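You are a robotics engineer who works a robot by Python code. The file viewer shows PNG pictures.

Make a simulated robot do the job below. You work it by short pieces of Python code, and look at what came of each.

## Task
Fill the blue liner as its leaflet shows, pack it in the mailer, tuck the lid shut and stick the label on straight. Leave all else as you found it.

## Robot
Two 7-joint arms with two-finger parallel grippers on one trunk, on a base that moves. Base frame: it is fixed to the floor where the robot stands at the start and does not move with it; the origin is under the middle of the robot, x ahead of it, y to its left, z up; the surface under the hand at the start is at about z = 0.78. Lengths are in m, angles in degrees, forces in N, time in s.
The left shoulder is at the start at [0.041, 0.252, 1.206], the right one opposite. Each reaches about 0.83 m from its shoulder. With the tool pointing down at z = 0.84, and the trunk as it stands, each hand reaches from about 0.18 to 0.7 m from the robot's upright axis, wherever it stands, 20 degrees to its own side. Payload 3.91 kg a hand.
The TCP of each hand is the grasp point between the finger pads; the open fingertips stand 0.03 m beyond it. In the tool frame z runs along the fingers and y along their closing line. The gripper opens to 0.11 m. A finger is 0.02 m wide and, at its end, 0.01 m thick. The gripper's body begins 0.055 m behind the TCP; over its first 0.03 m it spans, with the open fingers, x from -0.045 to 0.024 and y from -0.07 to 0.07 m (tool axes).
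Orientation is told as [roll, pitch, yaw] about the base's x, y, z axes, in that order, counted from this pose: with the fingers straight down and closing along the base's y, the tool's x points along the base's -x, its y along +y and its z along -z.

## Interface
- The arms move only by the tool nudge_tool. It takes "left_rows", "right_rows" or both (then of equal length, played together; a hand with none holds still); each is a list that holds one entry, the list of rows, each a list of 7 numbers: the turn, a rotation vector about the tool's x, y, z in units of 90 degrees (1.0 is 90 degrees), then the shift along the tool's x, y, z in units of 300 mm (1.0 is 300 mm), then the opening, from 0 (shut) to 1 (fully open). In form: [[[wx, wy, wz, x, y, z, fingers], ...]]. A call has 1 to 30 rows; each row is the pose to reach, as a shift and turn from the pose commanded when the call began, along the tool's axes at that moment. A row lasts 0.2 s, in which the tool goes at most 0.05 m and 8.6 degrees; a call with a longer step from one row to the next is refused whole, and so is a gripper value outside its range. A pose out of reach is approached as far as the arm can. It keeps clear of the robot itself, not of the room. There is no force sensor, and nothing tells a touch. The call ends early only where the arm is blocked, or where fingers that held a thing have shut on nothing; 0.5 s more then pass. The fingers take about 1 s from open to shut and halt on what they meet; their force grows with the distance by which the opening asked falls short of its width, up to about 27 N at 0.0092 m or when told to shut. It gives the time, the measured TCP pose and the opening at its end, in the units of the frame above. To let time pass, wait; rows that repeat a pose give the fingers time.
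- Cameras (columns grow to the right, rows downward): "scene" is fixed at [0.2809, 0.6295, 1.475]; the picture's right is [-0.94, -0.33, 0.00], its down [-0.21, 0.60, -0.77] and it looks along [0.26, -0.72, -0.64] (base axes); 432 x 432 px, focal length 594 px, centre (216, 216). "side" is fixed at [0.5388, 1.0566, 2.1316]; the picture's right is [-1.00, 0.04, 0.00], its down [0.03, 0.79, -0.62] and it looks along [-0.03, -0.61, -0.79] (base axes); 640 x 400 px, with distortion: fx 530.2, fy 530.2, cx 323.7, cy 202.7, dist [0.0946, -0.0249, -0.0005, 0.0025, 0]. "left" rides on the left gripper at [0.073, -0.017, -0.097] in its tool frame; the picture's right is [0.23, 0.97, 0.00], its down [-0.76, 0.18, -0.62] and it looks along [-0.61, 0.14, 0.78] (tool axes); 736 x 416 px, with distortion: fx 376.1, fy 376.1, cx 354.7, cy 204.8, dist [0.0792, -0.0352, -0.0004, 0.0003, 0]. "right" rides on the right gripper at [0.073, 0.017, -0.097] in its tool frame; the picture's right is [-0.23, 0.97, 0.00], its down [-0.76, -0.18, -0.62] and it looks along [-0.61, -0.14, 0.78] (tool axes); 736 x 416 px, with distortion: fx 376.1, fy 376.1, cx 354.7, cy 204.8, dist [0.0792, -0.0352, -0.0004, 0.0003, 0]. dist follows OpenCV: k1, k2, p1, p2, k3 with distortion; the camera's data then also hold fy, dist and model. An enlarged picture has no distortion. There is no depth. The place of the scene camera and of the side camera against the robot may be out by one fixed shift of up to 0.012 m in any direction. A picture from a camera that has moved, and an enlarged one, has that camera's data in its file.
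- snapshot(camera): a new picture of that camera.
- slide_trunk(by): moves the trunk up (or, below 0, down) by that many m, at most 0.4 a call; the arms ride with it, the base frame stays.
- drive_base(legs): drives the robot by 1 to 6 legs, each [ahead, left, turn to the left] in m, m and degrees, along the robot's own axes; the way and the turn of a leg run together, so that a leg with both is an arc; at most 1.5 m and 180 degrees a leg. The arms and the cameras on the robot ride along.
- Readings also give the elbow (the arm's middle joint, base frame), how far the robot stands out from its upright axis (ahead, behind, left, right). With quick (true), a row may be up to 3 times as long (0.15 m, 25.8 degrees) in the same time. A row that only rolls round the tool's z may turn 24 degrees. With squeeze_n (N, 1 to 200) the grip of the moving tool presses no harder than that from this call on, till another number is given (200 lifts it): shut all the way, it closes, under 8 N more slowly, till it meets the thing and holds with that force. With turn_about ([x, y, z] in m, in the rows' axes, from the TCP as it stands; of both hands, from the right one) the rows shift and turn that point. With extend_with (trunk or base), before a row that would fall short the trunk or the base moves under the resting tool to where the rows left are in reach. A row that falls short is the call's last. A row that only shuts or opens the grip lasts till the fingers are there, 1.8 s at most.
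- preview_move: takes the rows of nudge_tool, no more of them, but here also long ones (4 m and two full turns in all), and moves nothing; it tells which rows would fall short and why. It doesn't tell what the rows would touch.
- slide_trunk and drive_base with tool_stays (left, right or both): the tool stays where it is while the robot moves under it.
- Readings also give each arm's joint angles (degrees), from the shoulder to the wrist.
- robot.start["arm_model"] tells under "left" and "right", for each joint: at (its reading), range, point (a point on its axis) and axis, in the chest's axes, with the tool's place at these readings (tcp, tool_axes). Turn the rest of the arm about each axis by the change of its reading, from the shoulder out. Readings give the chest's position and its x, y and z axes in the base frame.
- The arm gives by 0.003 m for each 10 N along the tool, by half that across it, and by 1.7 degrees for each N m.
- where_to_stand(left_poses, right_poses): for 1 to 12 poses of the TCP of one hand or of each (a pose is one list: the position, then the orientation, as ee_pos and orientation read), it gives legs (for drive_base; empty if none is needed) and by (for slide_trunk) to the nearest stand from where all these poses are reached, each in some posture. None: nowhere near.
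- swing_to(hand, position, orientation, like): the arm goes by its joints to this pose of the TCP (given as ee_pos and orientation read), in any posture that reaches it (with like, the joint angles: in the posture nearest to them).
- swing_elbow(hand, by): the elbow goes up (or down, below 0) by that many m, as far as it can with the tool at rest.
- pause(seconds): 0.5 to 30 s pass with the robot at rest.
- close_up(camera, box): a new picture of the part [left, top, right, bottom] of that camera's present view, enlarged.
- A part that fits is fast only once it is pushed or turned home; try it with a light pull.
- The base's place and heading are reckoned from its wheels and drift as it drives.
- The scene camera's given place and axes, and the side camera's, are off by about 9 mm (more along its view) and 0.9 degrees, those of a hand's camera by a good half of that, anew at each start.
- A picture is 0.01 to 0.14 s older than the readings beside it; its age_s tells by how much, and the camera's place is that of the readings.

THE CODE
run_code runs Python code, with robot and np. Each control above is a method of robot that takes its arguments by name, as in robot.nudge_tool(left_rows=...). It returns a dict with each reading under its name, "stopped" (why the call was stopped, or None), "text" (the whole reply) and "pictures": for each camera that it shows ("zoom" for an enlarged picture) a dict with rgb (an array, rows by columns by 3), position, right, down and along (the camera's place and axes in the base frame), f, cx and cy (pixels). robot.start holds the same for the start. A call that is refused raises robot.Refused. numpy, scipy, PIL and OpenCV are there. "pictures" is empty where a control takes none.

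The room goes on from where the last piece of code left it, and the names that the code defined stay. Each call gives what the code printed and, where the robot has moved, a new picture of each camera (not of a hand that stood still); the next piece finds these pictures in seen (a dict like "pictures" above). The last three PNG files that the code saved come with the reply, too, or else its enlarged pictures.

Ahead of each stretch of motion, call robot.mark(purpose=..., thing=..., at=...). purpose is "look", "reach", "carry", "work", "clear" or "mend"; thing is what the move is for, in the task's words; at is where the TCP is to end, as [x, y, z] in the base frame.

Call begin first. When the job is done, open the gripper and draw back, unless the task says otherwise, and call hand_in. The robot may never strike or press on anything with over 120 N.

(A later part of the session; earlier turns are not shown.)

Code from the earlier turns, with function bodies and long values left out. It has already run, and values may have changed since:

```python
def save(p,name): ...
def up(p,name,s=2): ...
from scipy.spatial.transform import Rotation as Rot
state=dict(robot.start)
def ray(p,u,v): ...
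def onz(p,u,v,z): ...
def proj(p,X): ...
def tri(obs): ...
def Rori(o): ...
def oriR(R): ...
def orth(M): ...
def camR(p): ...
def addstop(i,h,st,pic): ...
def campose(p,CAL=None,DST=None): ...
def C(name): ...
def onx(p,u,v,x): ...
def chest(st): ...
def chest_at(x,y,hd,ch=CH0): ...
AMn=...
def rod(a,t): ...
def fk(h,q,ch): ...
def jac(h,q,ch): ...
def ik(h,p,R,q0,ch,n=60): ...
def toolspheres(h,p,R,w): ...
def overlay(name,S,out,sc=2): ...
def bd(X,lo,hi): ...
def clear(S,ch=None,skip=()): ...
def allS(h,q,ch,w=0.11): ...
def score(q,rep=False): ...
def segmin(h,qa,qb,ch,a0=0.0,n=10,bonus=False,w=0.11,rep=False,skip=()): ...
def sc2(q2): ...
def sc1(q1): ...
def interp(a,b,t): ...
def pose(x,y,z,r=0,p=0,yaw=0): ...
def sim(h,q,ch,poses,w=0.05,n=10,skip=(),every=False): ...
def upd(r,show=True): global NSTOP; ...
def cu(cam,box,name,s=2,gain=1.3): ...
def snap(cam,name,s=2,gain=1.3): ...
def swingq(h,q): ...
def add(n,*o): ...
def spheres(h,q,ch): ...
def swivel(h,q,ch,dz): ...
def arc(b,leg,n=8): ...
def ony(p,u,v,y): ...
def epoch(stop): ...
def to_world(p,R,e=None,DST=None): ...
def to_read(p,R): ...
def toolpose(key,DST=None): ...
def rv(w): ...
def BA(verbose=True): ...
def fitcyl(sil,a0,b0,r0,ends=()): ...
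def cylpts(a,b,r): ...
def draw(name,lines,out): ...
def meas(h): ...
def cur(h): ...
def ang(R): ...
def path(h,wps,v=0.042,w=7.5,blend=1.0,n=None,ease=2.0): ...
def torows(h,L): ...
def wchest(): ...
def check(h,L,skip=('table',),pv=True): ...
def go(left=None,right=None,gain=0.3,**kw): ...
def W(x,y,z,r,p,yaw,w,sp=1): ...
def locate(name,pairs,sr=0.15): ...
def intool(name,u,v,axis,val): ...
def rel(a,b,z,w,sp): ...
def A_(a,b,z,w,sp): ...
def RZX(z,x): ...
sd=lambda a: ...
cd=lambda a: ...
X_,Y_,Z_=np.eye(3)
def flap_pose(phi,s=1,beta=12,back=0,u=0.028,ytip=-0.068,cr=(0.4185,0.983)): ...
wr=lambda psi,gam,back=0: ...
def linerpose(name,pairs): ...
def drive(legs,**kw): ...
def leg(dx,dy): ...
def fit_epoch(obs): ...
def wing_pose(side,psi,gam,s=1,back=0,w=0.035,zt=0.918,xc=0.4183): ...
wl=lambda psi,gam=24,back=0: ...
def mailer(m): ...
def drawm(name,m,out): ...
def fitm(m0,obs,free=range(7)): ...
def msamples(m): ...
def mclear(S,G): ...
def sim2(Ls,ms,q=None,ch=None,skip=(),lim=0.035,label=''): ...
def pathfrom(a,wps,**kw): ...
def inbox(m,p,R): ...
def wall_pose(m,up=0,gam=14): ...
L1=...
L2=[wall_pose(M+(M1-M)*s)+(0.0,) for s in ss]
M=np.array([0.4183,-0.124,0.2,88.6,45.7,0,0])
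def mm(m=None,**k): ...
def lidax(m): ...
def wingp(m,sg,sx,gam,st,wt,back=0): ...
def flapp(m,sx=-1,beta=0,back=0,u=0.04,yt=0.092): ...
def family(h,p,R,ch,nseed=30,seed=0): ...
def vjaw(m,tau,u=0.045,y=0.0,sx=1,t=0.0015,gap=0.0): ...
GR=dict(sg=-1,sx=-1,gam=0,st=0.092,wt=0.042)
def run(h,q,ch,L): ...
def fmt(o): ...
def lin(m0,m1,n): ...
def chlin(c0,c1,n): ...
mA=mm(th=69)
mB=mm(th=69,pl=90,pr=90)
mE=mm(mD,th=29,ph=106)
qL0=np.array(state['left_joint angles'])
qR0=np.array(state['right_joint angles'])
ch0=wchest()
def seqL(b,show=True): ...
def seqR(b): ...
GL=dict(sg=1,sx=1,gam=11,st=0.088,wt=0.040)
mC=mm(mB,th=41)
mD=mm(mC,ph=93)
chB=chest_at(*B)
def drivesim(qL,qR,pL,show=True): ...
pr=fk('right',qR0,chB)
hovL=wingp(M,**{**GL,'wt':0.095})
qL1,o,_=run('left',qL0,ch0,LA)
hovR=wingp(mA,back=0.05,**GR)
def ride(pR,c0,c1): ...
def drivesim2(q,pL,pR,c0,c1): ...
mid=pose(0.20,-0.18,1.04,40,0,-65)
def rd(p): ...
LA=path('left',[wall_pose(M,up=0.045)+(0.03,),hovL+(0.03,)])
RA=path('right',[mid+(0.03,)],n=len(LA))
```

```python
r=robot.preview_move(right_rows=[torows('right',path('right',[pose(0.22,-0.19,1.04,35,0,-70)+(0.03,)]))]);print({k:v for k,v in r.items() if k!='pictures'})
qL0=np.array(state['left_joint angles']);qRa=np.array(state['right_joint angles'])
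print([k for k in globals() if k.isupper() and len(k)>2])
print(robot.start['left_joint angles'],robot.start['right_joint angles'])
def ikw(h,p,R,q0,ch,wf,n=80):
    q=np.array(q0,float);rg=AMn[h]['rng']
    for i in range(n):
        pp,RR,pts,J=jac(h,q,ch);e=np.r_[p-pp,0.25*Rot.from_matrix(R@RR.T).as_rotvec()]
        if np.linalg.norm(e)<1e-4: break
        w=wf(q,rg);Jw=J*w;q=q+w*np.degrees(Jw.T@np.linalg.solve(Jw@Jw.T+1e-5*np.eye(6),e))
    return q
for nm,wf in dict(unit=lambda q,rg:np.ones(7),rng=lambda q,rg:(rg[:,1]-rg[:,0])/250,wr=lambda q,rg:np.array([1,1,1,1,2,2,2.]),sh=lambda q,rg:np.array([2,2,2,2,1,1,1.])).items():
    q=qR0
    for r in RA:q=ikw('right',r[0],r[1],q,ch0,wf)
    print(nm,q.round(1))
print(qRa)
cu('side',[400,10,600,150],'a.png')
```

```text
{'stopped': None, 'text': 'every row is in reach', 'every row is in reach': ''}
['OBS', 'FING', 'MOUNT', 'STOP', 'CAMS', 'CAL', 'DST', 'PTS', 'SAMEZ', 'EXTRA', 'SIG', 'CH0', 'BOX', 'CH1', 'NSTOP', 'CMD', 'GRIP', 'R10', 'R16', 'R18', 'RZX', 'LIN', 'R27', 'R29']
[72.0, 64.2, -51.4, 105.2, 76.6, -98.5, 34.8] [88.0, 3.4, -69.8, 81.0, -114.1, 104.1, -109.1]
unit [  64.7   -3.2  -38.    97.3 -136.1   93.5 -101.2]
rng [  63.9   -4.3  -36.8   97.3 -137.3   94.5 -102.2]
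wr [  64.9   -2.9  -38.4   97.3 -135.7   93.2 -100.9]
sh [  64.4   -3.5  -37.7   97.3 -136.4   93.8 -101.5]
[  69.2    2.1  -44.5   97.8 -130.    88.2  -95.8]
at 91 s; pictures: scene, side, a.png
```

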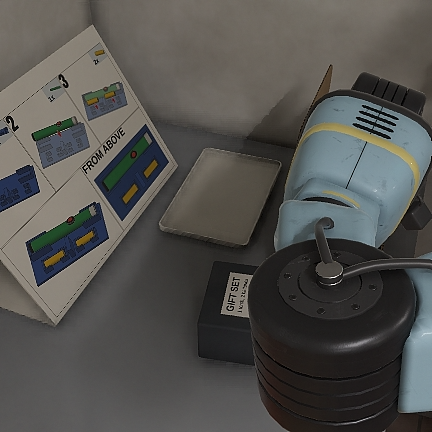

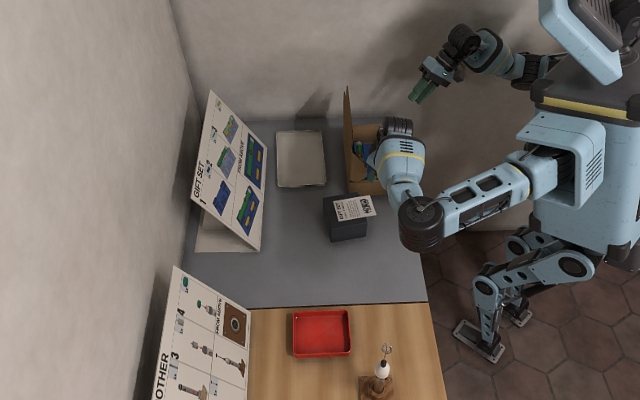

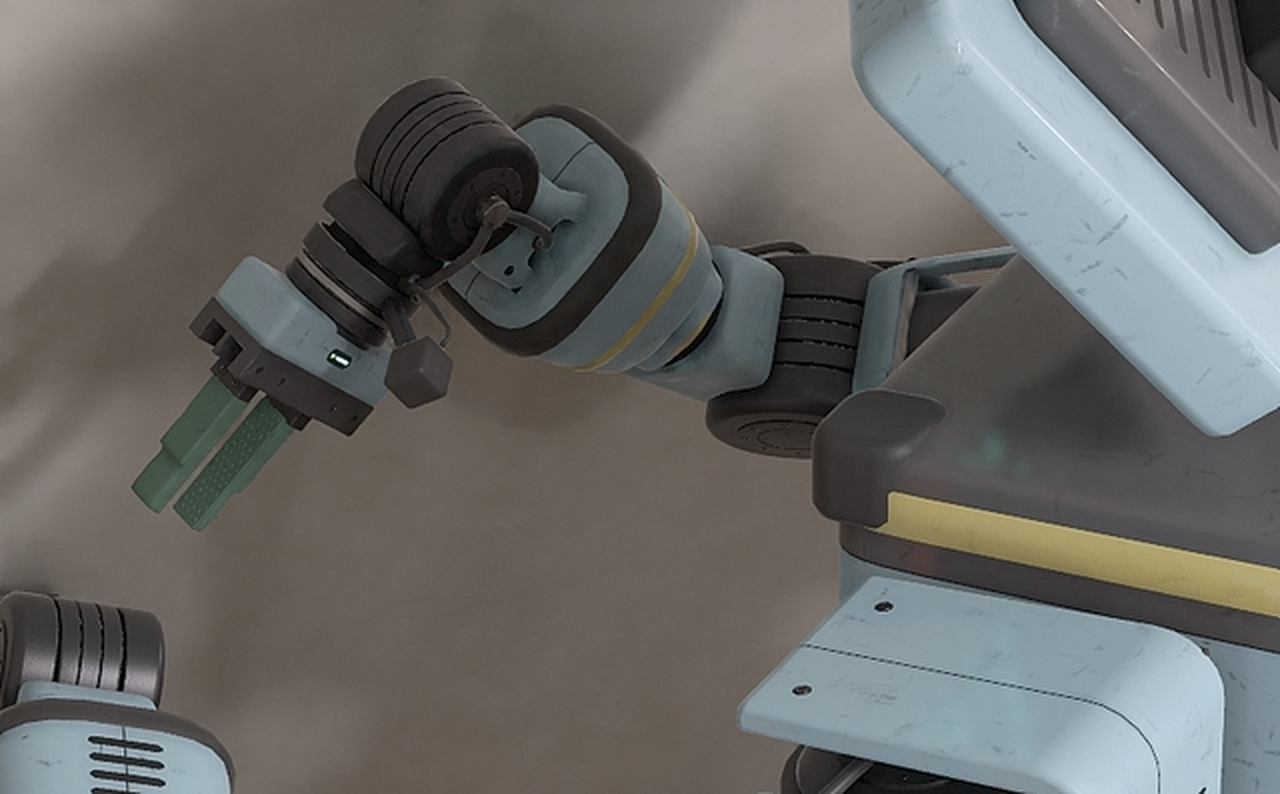

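```python
data=[('left',[87.7,43.1,-72.7,100.7,53.2,-105.2,111.5],L1,[80.7,38,-80.8,96.8,55.5,-92,122.5]),('left',[80.7,38,-80.8,96.9,55.5,-92.1,122.7],L2,[77.7,54.1,-82.6,113.9,52.8,-85.2,107.4]),('left',[77.7,54.1,-82.6,113.9,52.8,-85.2,107.4],LA,[87.3,74,-76.6,122.3,71.5,-79.9,49.8]),('right',qR0,RA,qRa)]
for h,q0,L,q1 in data:
    q=np.array(q0,float);rg=AMn[h]['rng'];c=rg.mean(1);hr=(rg[:,1]-rg[:,0])/2;pj=[];nprev=None
    for r in L:
        q,e=ik(h,r[0],r[1],q,ch0);n=np.linalg.svd(jac(h,q,ch0)[3])[2][-1];n*=np.sign(n[0]);u=(q-c)/hr
        pj.append([n@(c-q),n@(np.array(robot.start[h+'_joint angles'])-q),-100*n@(u**3),-100*n@(np.sign(u)*np.maximum(0,abs(u)-0.7)),-n@q])
    print(h,'n',n.round(2),'drift',(n@(np.array(q1)-q)).round(1),(np.array(q1)-q).round(1),'proj',np.mean(pj,0).round(1))
```

```text
left n [ 0.48  0.11 -0.67 -0.    0.37  0.33  0.26] drift 9.6 [ 4.7  0.8 -6.5 -0.   3.4  3.2  2.5] proj [ -74.2  -27.2    6.5    6.6 -106.6]
left n [ 0.57  0.04 -0.71 -0.    0.19  0.29  0.22] drift -1.6 [-0.9 -0.   1.1  0.  -0.3 -0.5 -0.1] proj [ -83.5  -40.5   -6.2    2.1 -114.4]
left n [ 0.64  0.04 -0.73 -0.    0.08  0.19  0.06] drift -1.6 [-1.   0.1  1.3 -0.  -0.1 -0.2 -0.3] proj [ -76.3  -36.5   -5.6    0.9 -110.9]
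right n [ 0.31  0.4  -0.47  0.    0.47 -0.38  0.4 ] drift 13.6 [ 4.5  5.3 -6.5  0.5  6.1 -5.3  5.4] proj [144.7  26.5  75.5  13.3 100.9]
at 91 s; pictures: none, as the robot has not moved
```

```python
ik0=ik
def ikd(h,p,R,q0,ch,n=60,mg=None,k=None):
    mg=DR[0] if mg is None else mg;k=DR[1] if k is None else k;rg=AMn[h]['rng'];q=np.array(q0,float)
    m_=mg*np.ones(7) if mg>1 else mg*(rg[:,1]-rg[:,0])
    for it in range(2):
        g=np.maximum(0,rg[:,0]+m_-q)-np.maximum(0,q-rg[:,1]+m_)
        if g.any():
            nn=np.linalg.svd(jac(h,q,ch)[3])[2][-1];q=q+nn*np.clip(0.5*k*(nn@g),-6,6)
        q,e=ik0(h,p,R,q,ch,n)
    return q,e
for mg in(17,20,23,28,0.1,0.125):
    for k in(0.5,1,2,4):
        o=[]
        for h,q0,L,q1 in data:
            q=np.array(q0,float)
            for r in L+[L[-1]]*2:q,e=ikd(h,r[0],r[1],q,ch0,mg=mg,k=k)
            n=np.linalg.svd(jac(h,q,ch0)[3])[2][-1];n*=np.sign(n[0]);o.append(n@(np.array(q1)-q))
        print(mg,k,np.round(o,1))
```

```text
17 0.5 [ 2.6 -1.6 -1.6  8.6]
17 1 [-2.4 -1.6 -1.6  5.9]
17 2 [-8.9 -1.6 -1.6  3.1]
17 4 [-15.   -1.6  -1.6   1.2]
20 0.5 [-0.1 -1.6 -1.6  5.8]
20 1 [-6.6 -1.6 -1.6  2.1]
20 2 [-14.7  -1.6  -1.6  -1.2]
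20 4 [-22.2  -1.6  -1.6  -3.2]
23 0.5 [-3.1 -1.6 -1.6  2.6]
23 1 [-11.   -1.6  -1.6  -2.1]
23 2 [-20.6  -1.6  -1.6  -5.9]
23 4 [-28.8  -1.6  -1.6  -7.8]
28 0.5 [-9.6 -4.1 -2.  -5. ]
28 1 [-18.9  -6.1  -2.4  -9.9]
28 2 [-31.   -8.7  -3.1 -13.3]
28 4 [-37.3 -11.5  -4.2 -15.2]
0.1 0.5 [-3.1 -1.6 -1.6  2.6]
0.1 1 [-11.   -1.6  -1.6  -2. ]
0.1 2 [-20.6  -1.6  -1.6  -5.9]
0.1 4 [-28.8  -1.6  -1.6  -7.8]
0.125 0.5 [-10.7  -4.7  -2.2  -7.9]
0.125 1 [-20.2  -7.   -2.8 -13.3]
0.125 2 [-32.4 -10.1  -3.9 -16. ]
0.125 4 [-35.2 -13.4  -5.6 -16.9]
at 91 s; pictures: none, as the robot has not moved
```

```python
DR=[23,0.7];ik=ikd
def fullR(b,dz=0):
    ch=chest_at(*b);ch=(ch[0]+[0,0,dz],ch[1]);q=qRa;pb,Rb=wingp(mC,back=0.07,**GR)
    st=[[mid+(0.03,c) for c in chlin(ch0,ch,12)],pathfrom(mid+(0.03,),[wingp(mA,back=0.05,**GR)+(0.03,),wingp(mA,**GR)+(0.03,)]),[wingp(m,**GR)+(0.003,) for m in [mA]*3+lin(mA,mB,10)],[wingp(m,**GR)+(0.003,) for m in lin(mB,mC,4)],
      pathfrom(wingp(mC,**GR)+(0.02,),[(pb-0.02*Y_,Rb,0.02),vjaw(mD,38,gap=0.01)]),[vjaw(m,38) for m in lin(mD,mE,3)]]
    W_=[];E=0;J=[]
    for L in st:
        q,o,_=run('right',q,ch,L);W_.append(o['wall']);E=max(E,o['e']);J.append(q[5])
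    return np.round(W_,3),round(E,3),np.round(J)
def fullL(b,dz=0):
    ch=chest_at(*b);ch=(ch[0]+[0,0,dz],ch[1]);q=qL0
    st=[[hovL+(0.03,c) for c in chlin(ch0,ch,6)],[wingp(m,**GL)+(0.003,) for m in [M]+lin(M,mA,3)+lin(mA,mB,10)+lin(mB,mC,4)]]
    for L in st:q,o,_=run('left',q,ch,L)
    return q.round(0),fmt(o)
for b in [(-0.125,0.18,-16),(-0.15,0.2,-20),(-0.17,0.2,-20),(-0.15,0.24,-18),(-0.12,0.26,-20),(-0.10,0.26,-25),(-0.13,0.22,-27),(-0.15,0.18,-28),(-0.07,0.28,-28)]:
    DR=[23,0.7];a=fullR(b);l=fullL(b);DR=[28,2];w=fullR(b);print(b,*a,'| worst',w[0],'\n      left',*l)
DR=[23,0.7]
```

```text
(-0.125, 0.18, -16) [-0.03  -0.03  -0.001  0.027 -0.027 -0.019] 0.0 [ 89.  92. 101.  62.  82.  76.] | worst [-0.061 -0.06  -0.022 -0.035 -0.062 -0.042] 
      left [  90.   -8. -111.   89.   20. -105.  122.] torso 0.029 jl 10
(-0.15, 0.2, -20) [0.002 0.002 0.029 0.063 0.008 0.013] 0.0 [91. 89. 98. 62. 79. 73.] | worst [-0.023 -0.022  0.022  0.013 -0.027 -0.015] 
      left [  89.   -6. -108.   85.   19. -103.  119.] torso 0.034 jl 12
(-0.17, 0.2, -20) [0.007 0.007 0.034 0.067 0.012 0.017] 0.0 [91. 87. 97. 62. 78. 72.] | worst [-0.017 -0.015  0.027  0.022 -0.022 -0.01 ] 
      left [  88.   -4. -106.   83.   16. -101.  116.] torso 0.036 jl 14
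(-0.15, 0.24, -18) [0.018 0.028 0.039 0.067 0.044 0.048] 0.0 [89. 88. 98. 63. 78. 72.] | worst [0.001 0.006 0.033 0.05  0.012 0.021] 
      left [  87.  -14. -107.   73.   17.  -99.  115.] torso 0.019 jl 9
(-0.12, 0.26, -20) [0.019 0.038 0.041 0.067 0.051 0.066] 0.0 [88. 89. 99. 64. 79. 73.] | worst [0.007 0.022 0.035 0.06  0.028 0.036] 
      left [  88.  -18. -109.   71.   21. -101.  118.] torso 0.014 jl 5
(-0.1, 0.26, -25) [0.02  0.04  0.043 0.067 0.051 0.074] 0.0 [90. 89. 99. 65. 79. 73.] | worst [0.011 0.032 0.037 0.065 0.038 0.044] 
      left [  92.  -15. -113.   77.   28. -105.  126.] torso 0.018 jl 8
(-0.13, 0.22, -27) [0.019 0.031 0.039 0.067 0.039 0.043] 0.0 [91. 87. 97. 63. 78. 72.] | worst [0.004 0.01  0.033 0.053 0.01  0.014] 
      left [  93.   -4. -113.   88.   27. -107.  128.] torso 0.036 jl 8
(-0.15, 0.18, -28) [0.007 0.007 0.033 0.061 0.003 0.009] 0.0 [92. 86. 95. 61. 77. 71.] | worst [-0.016 -0.016  0.027  0.016 -0.031 -0.018] 
      left [  92.    5. -112.   97.   23. -109.  128.] jl 6
(-0.07, 0.28, -28) [0.021 0.044 0.045 0.067 0.051 0.097] 0.0 [90. 89. 99. 66. 79. 73.] | worst [0.015 0.039 0.042 0.067 0.051 0.065] 
      left [  94.  -19. -116.   76.   35. -107.  131.] torso 0.012 jl 4
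at 91 s; pictures: none, as the robot has not moved
```

```python
robot.mark(purpose='reach',thing="side wings of the mailer's lid",at=rd(hovL))
r=drive([[-0.017,0.147,19.0]],tool_stays='both')
snap('left','a.png');snap('right','b.png');cu('side',[295,70,430,205],'c.png')
```

```text
t: 94.4
left_ee_pos: [0.3453, 0.0583, 0.9646]
left_orientation: [1.2, -12.0, -44.7]
left_grip_width: 0.0301
left_joint angles: [95.0, 22.1, -82.3, 96.3, 67.3, -87.7, 54.6]
left_elbow: [0.3376, 0.393, 1.1367]
right_ee_pos: [0.1994, -0.1799, 1.0408]
right_orientation: [40.1, -0.1, -65.1]
right_grip_width: 0.0298
right_joint angles: [50.3, 38.9, -15.2, 119.8, -113.7, 91.0, -98.7]
right_elbow: [-0.1527, -0.2609, 0.9973]
trunk travel left (down, up): [-0.463, 0.051]
robot x, y, heading: [-0.1362, 0.2375, -26.6]
stands out: [0.544, 0.28, 0.414, 0.534]
chest position: [-0.116, 0.2253, 1.2132]
chest axes: [[0.8494, -0.4219, -0.3169], [0.4449, 0.8956, 0.0002], [0.2837, -0.1412, 0.9485]]
at 95 s; pictures: scene, side, a.png, b.png, c.png
```

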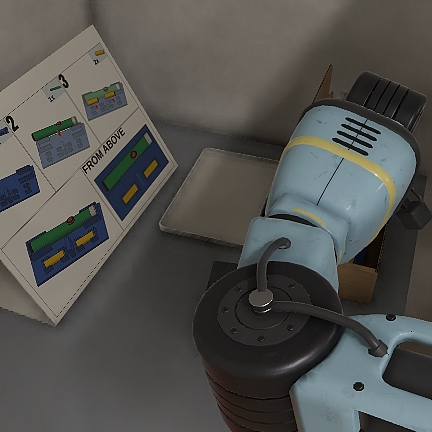

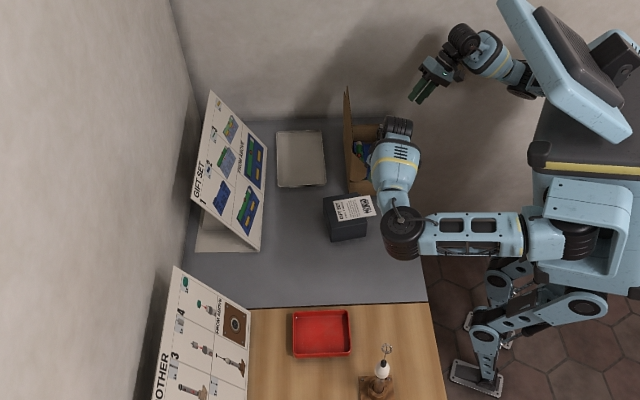

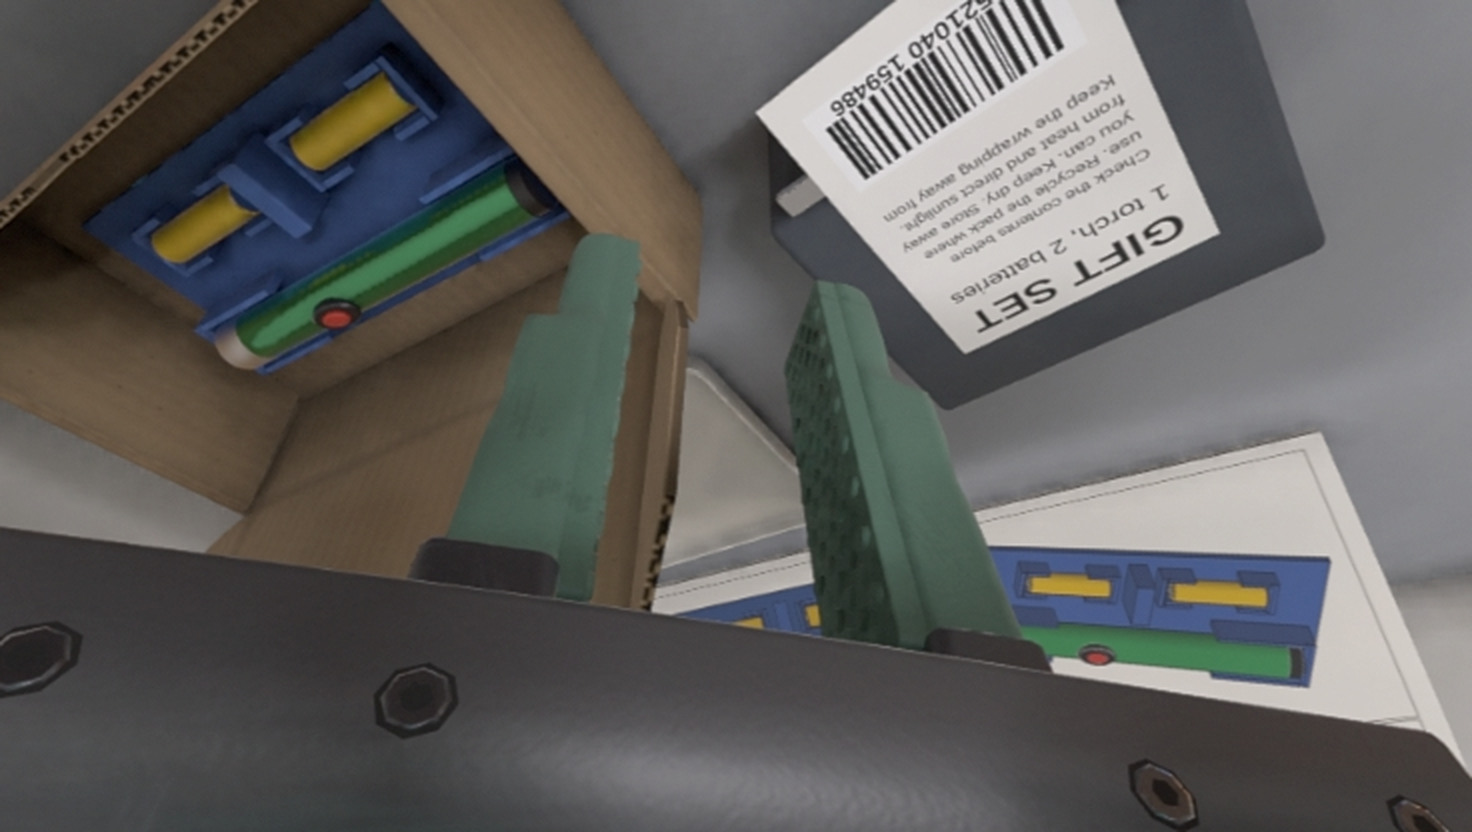

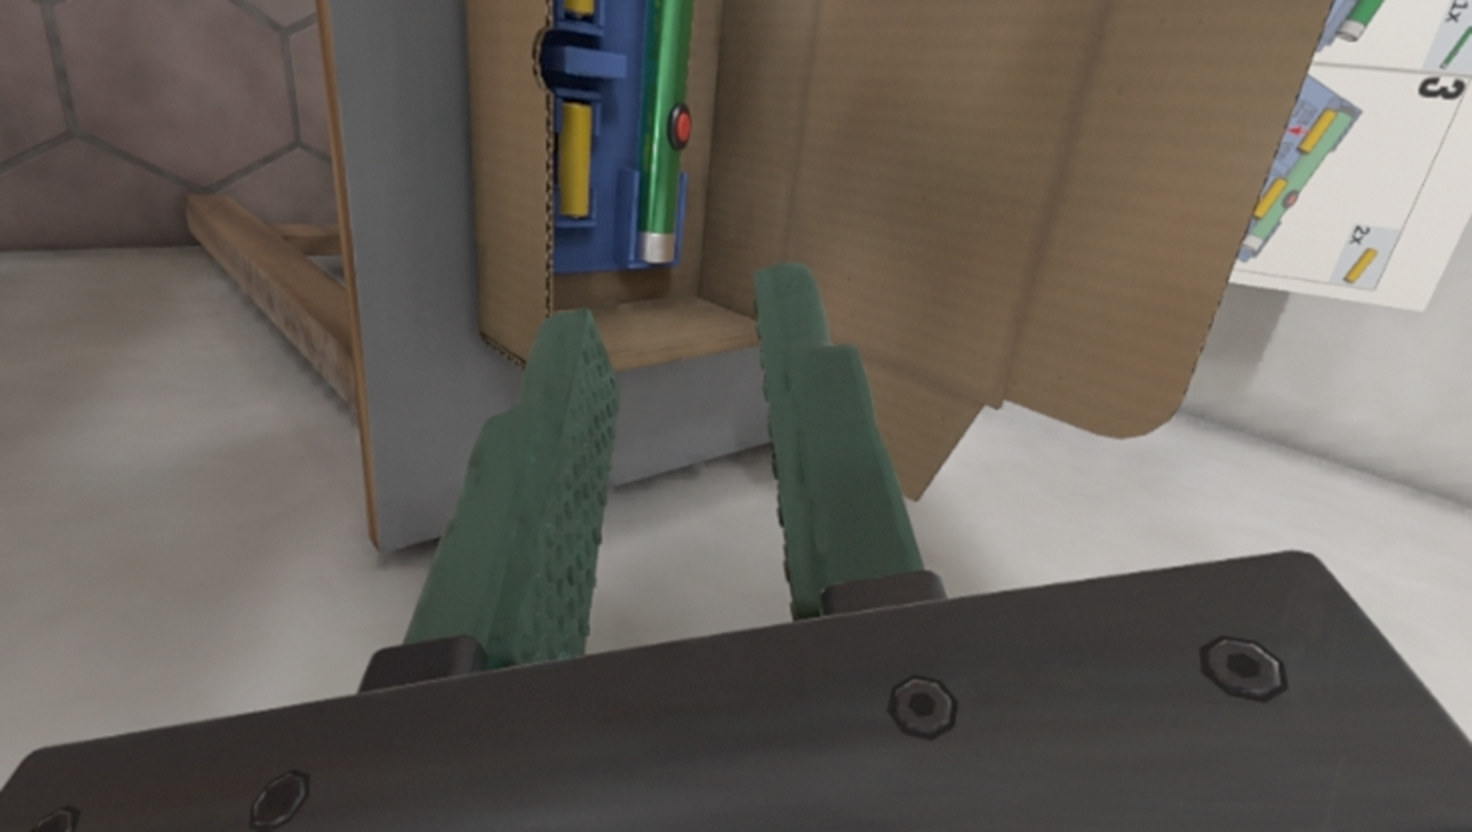

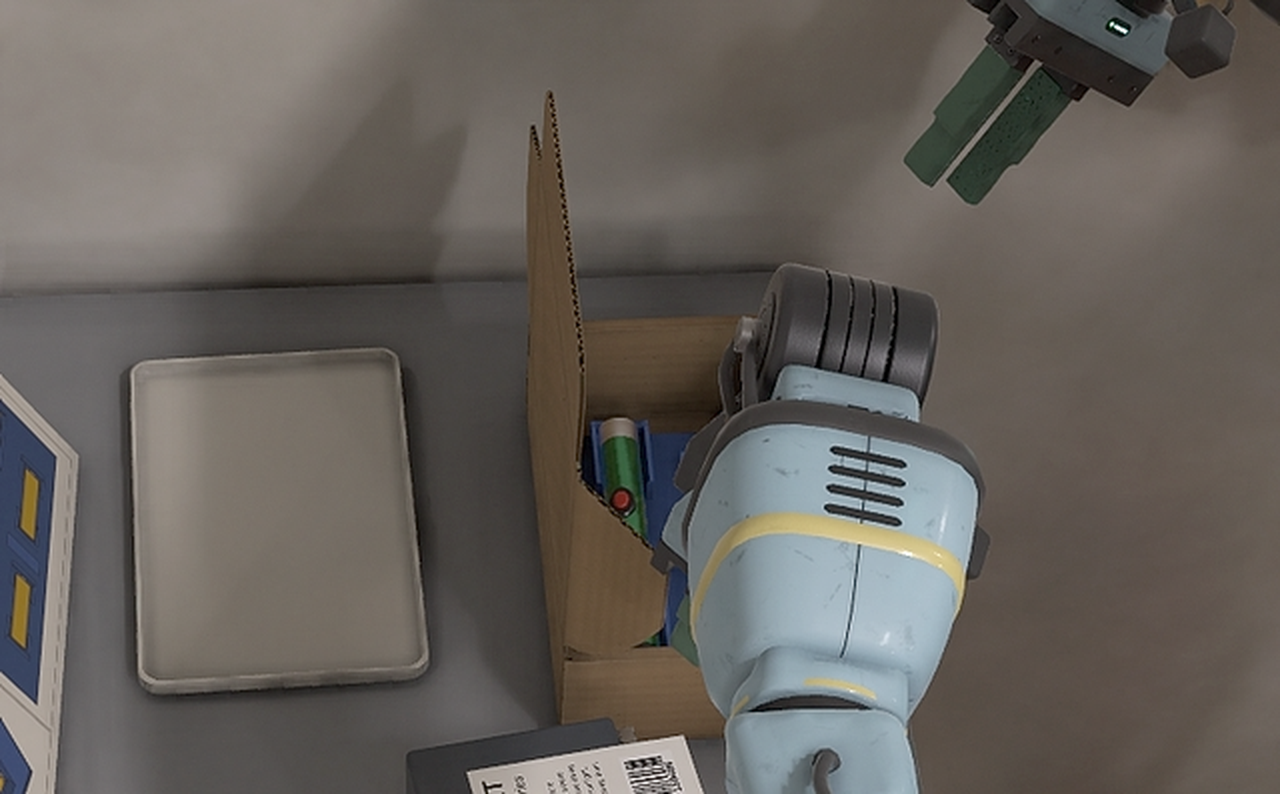

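```python
fit_epoch([('a','lab_NR',756,112),('a','lab_FR',965,353),('a','lab_FL',1220,233)])
obs=[('a','BLt',698,320),('a','BLb',699,190),('a','BRt',250,513),('a','hL',677,303),('b','FRb',480,335),('b','wRt',917,500),('b','wRr',985,405),('b','cR',1001,408),('b','fR0',1004,401),('b','fR1',1097,433),('c','wRt',533,125),('c','wLr',583,480),('c','BLt',563,659)]
Mf=fitm(M,obs,range(4))
drawm('a',Mf,'a2.png');drawm('b',Mf,'b2.png');drawm('c',Mf,'c2.png')
print(cur('left')[0],oriR(cur('left')[1]),cur('right')[0])
```

```text
res [ 0.4 -0.1 -0.1  0.  -0.3 -0.1]
epoch [-2.4608 -0.7691  0.1331] [-0.005  -0.0213  0.119 ]
(45, 'left') [ 0.   0.  -0.3] [-0.    0.01 -0.01]
res [ -2.  -2.   4.   7.   1.   1. -12.  28.  -2.  -4.   1.   0.   2.  -1.  -1.  -0.  -2.  -2.   3.   3.   0.  -2.   1.  -0.   1.   4.] 
mailer [ 0.4171 -0.1218  0.6439 88.7592 45.7     0.      0.    ]
[0.3434 0.0585 0.965 ] [  1.1928 -12.0646 -44.5983] [ 0.1975 -0.18    1.0406]
at 95 s; pictures: a2.png, b2.png, c2.png
```

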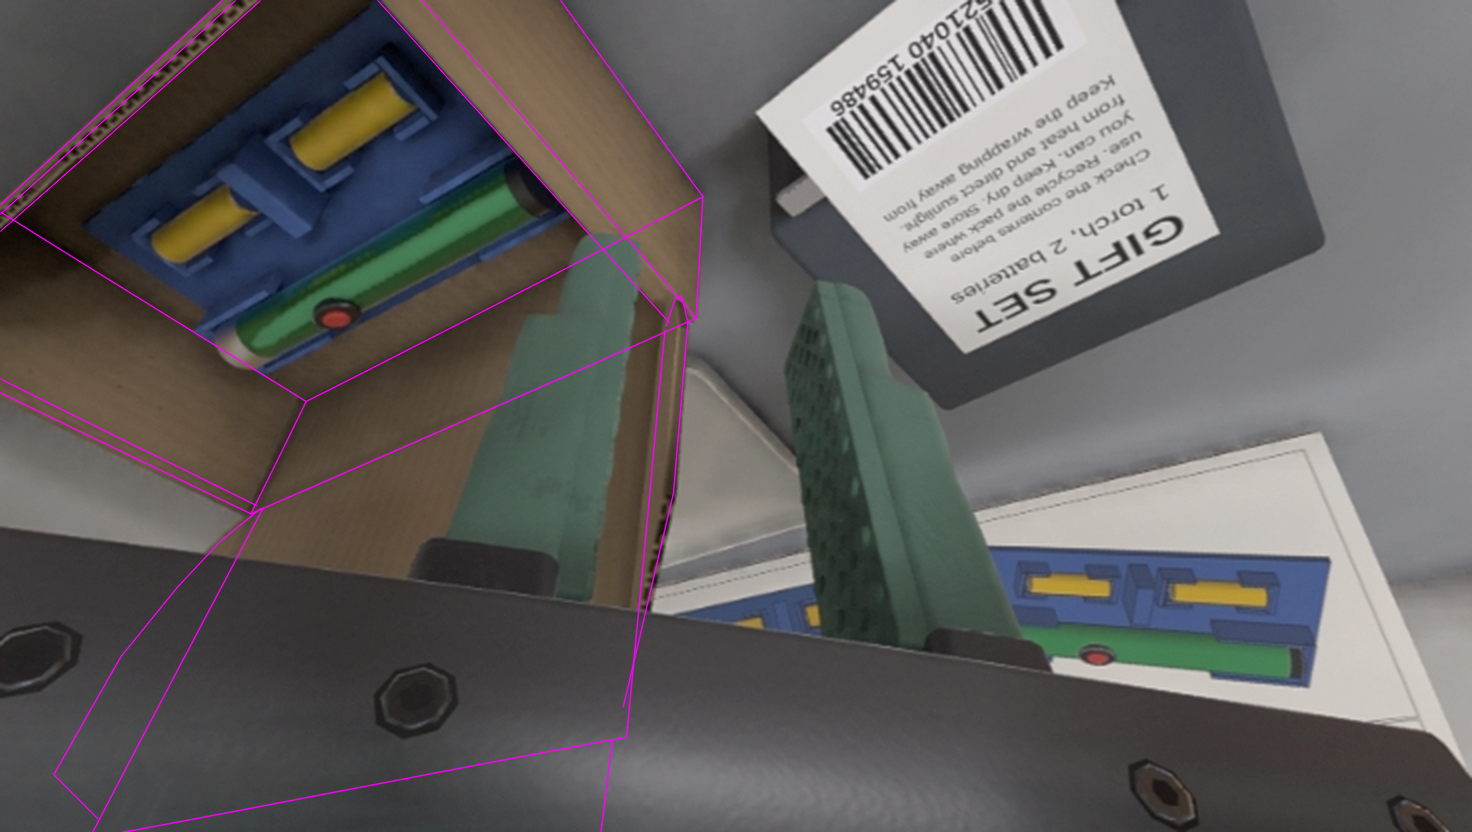

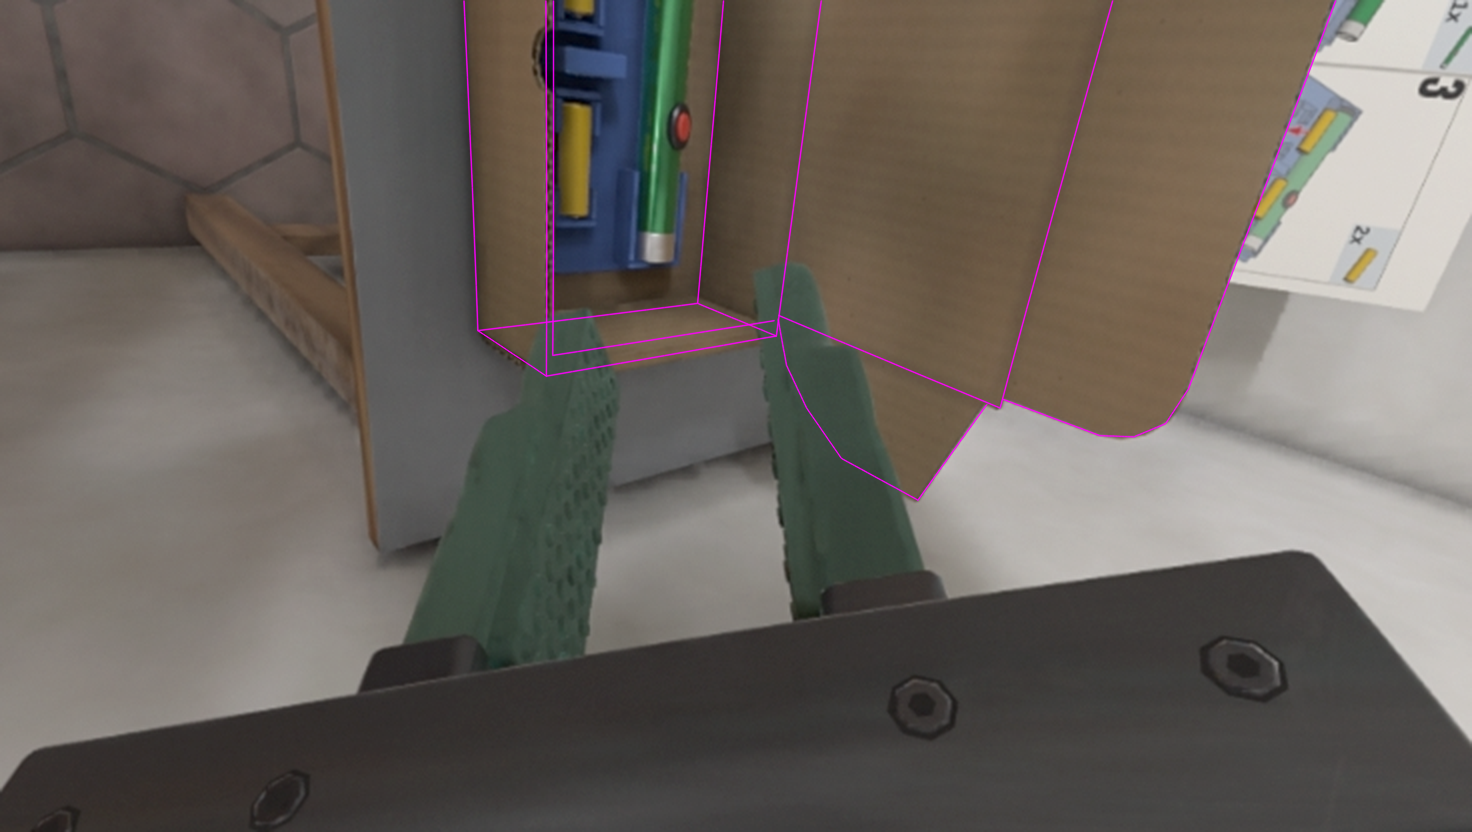

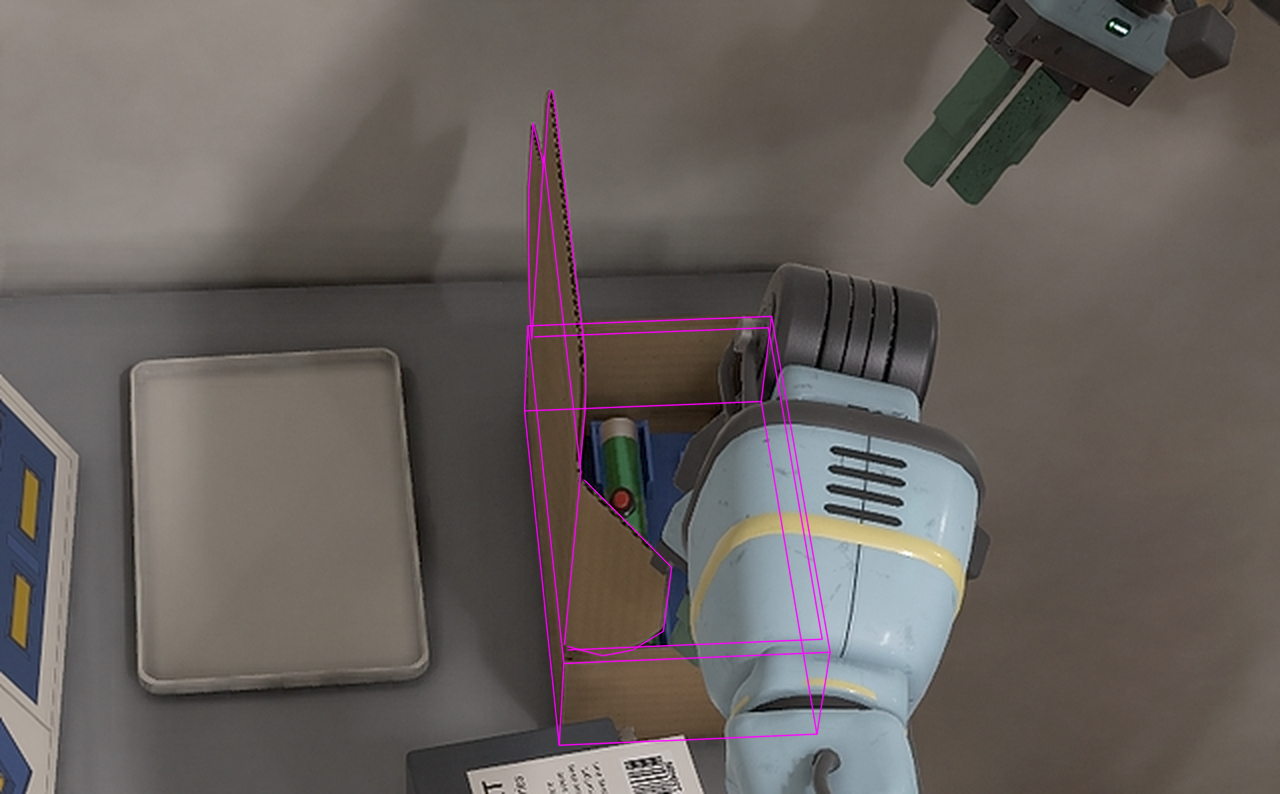

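```python
M=mm(Mf,yaw=0.55,y=-0.1222)
GR=dict(sg=-1,sx=-1,gam=0,st=0.095,wt=0.042)
mA=mm(th=69);mB=mm(th=69,pl=92,pr=92);mC=mm(mB,th=41);mD=mm(mC,ph=93)
hovR=wingp(mA,back=0.045,**GR)
RB=path('right',[hovR+(0.025,)]);LB=path('left',[wingp(M,**GL)+(0.016,)],n=len(RB))
for DR in([28,2],[23,0.7]):
    q=sim2({'left':LB,'right':RB},M,lim=0.05)
    ms=lin(M,mA,4)
    q=sim2({'left':[wingp(m,**GL)+(0.003,) for m in ms],'right':[hovR+(0.025,)]},ms,q=q,skip=('wingL',))
    q=sim2({'right':pathfrom(hovR+(0.025,),[wingp(mA,**GR)+(0.02,)])},mA,q=q,lim=0.05)
    ms=lin(mA,mB,12)+lin(mB,mC,5)
    q=sim2({'left':[wingp(m,**GL)+(0.003,) for m in ms],'right':[wingp(m,**GR)+(0.003,) for m in ms]},ms,q=q,skip=('wingL','wingR'),lim=0.05)
ms=[mA]+lin(mA,mB,6)+lin(mB,mC,4)
print(robot.preview_move(left_rows=[torows('left',[wingp(m,**GL)+(0.003,) for m in [M]+ms])],right_rows=[torows('right',[hovR+(0.02,)]+[wingp(m,**GR)+(0.003,) for m in ms])])['text'])
```

```text
left 7 [ 97.  16. -82.  82.  69. -85.  47.] el [0.327 0.356 1.144] e0.000 lid 0.032@6 flap 0.021@6 wingL 0.003@6 arms 0.156
 right 7 [  84.   25.  -44.   66. -126.   89.  -92.] el [-0.005 -0.248  1.099] e0.000 wall 0.031@2 lid 0.043@6 flap 0.045@6 wingR 0.034@6 arms 0.156
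 left 4 [ 97.  14. -93.  96.  49. -88.  65.] el [0.323 0.346 1.141] e0.000 lid 0.031@2 flap 0.021@3 arms 0.161
 right 1 [  85.   26.  -46.   66. -124.   88.  -91.] el [-0.006 -0.251  1.103] e0.000 wall 0.033@3 lid 0.032@2 flap 0.033@2 wingR 0.023@2 arms 0.161
 right 3 [  84.   22.  -47.   58. -126.   82.  -94.] el [ 0.004 -0.236  1.093] e0.000 wall 0.034@0 lid 0.032@2 flap 0.011@2 wingR 0.005@2 arms 0.168
 left 17 [ 100.  -11. -122.   82.   39. -100.  136.] el [0.254 0.222 1.146] e0.000 torso 0.025@16 lid 0.031@0 flap 0.016@11 walls 0.023@16 arms 0.079
 right 17 [  47.   34.  -30.   97. -139.   55.    6.] el [-0.151 -0.236  0.969] e0.000 wall 0.038@0 lid 0.030@0 flap 0.008@16 walls 0.027@16 arms 0.079
 left 7 [ 96.  16. -82.  82.  68. -86.  47.] el [0.326 0.356 1.142] e0.000 lid 0.032@6 flap 0.021@6 wingL 0.003@6 arms 0.156
 right 7 [  81.   21.  -35.   66. -133.   92.  -95.] el [ 0.002 -0.233  1.083] e0.000 wall 0.040@6 lid 0.043@6 flap 0.045@6 wingR 0.034@6 arms 0.156
 left 4 [ 96.  14. -92.  96.  48. -89.  65.] el [0.323 0.347 1.138] e0.000 lid 0.031@3 flap 0.021@3 arms 0.161
 right 1 [  81.   21.  -35.   66. -133.   92.  -95.] el [ 0.002 -0.234  1.084] e0.000 lid 0.032@2 flap 0.033@2 wingR 0.023@2 arms 0.161
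 right 3 [  80.   19.  -37.   58. -135.   86.  -98.] el [ 0.01  -0.221  1.076] e0.000 wall 0.041@0 lid 0.032@2 flap 0.011@2 wingR 0.005@2 arms 0.168
 left 17 [  93.   -7. -112.   82.   27. -105.  128.] el [0.258 0.242 1.106] e0.000 torso 0.031@16 lid 0.031@0 flap 0.016@11 walls 0.023@16 arms 0.079
 right 17 [  42.   25.  -18.   97. -143.   62.   -4.] el [-0.14  -0.193  0.937] e0.000 wall 0.045@0 lid 0.030@0 flap 0.008@16 walls 0.027@16 arms 0.079
every row is in reach
at 95 s; pictures: scene, side
```

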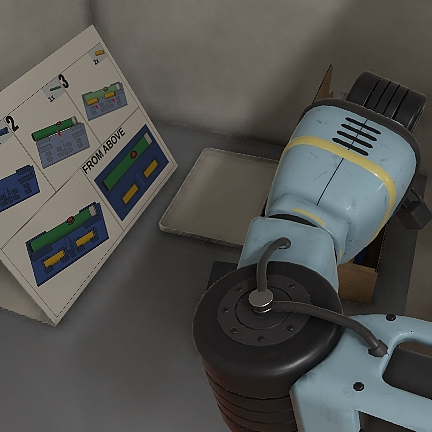

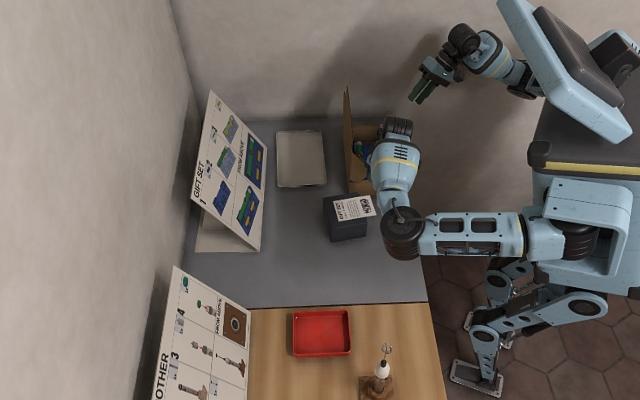

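```python
robot.mark(purpose='reach',thing="side wings of the mailer's lid",at=rd(wingp(M,**GL)))
go(left=LB,right=RB)
snap('left','a.png');snap('right','b.png');cu('side',[295,50,450,205],'c.png')
```

```text
t 96.6 left at [0.3794 0.0238 0.9657] [  1.1 -11.8 -43.9] dev mm [-1.   0.7 -0.6] [ 0.18 -0.11  0.07] grip 0.016 q [96.1, 15.7, -81.5, 81.9, 68.0, -86.0, 47.5] el [0.3274, 0.3583, 1.1401] chest [-0.1159, 0.2257, 1.2131]
t 96.6 right at [ 0.3572 -0.2782  1.0085] [ 20.7   0.1 -89.5] dev mm [-0.4  0.3  0.3] [ 0.1   0.29 -0.09] grip 0.0273 q [81.1, 21.0, -34.5, 65.1, -133.7, 92.9, -95.3] el [0.0041, -0.2281, 1.0825] chest [-0.1159, 0.2257, 1.2131]
["left joints allow a turn about the tool's z of: [220.0, -160.0]", "right joints allow a turn about the tool's z of: [280.0, -80.0]"]
at 98 s; pictures: scene, right, left, side, a.png, b.png, c.png
```

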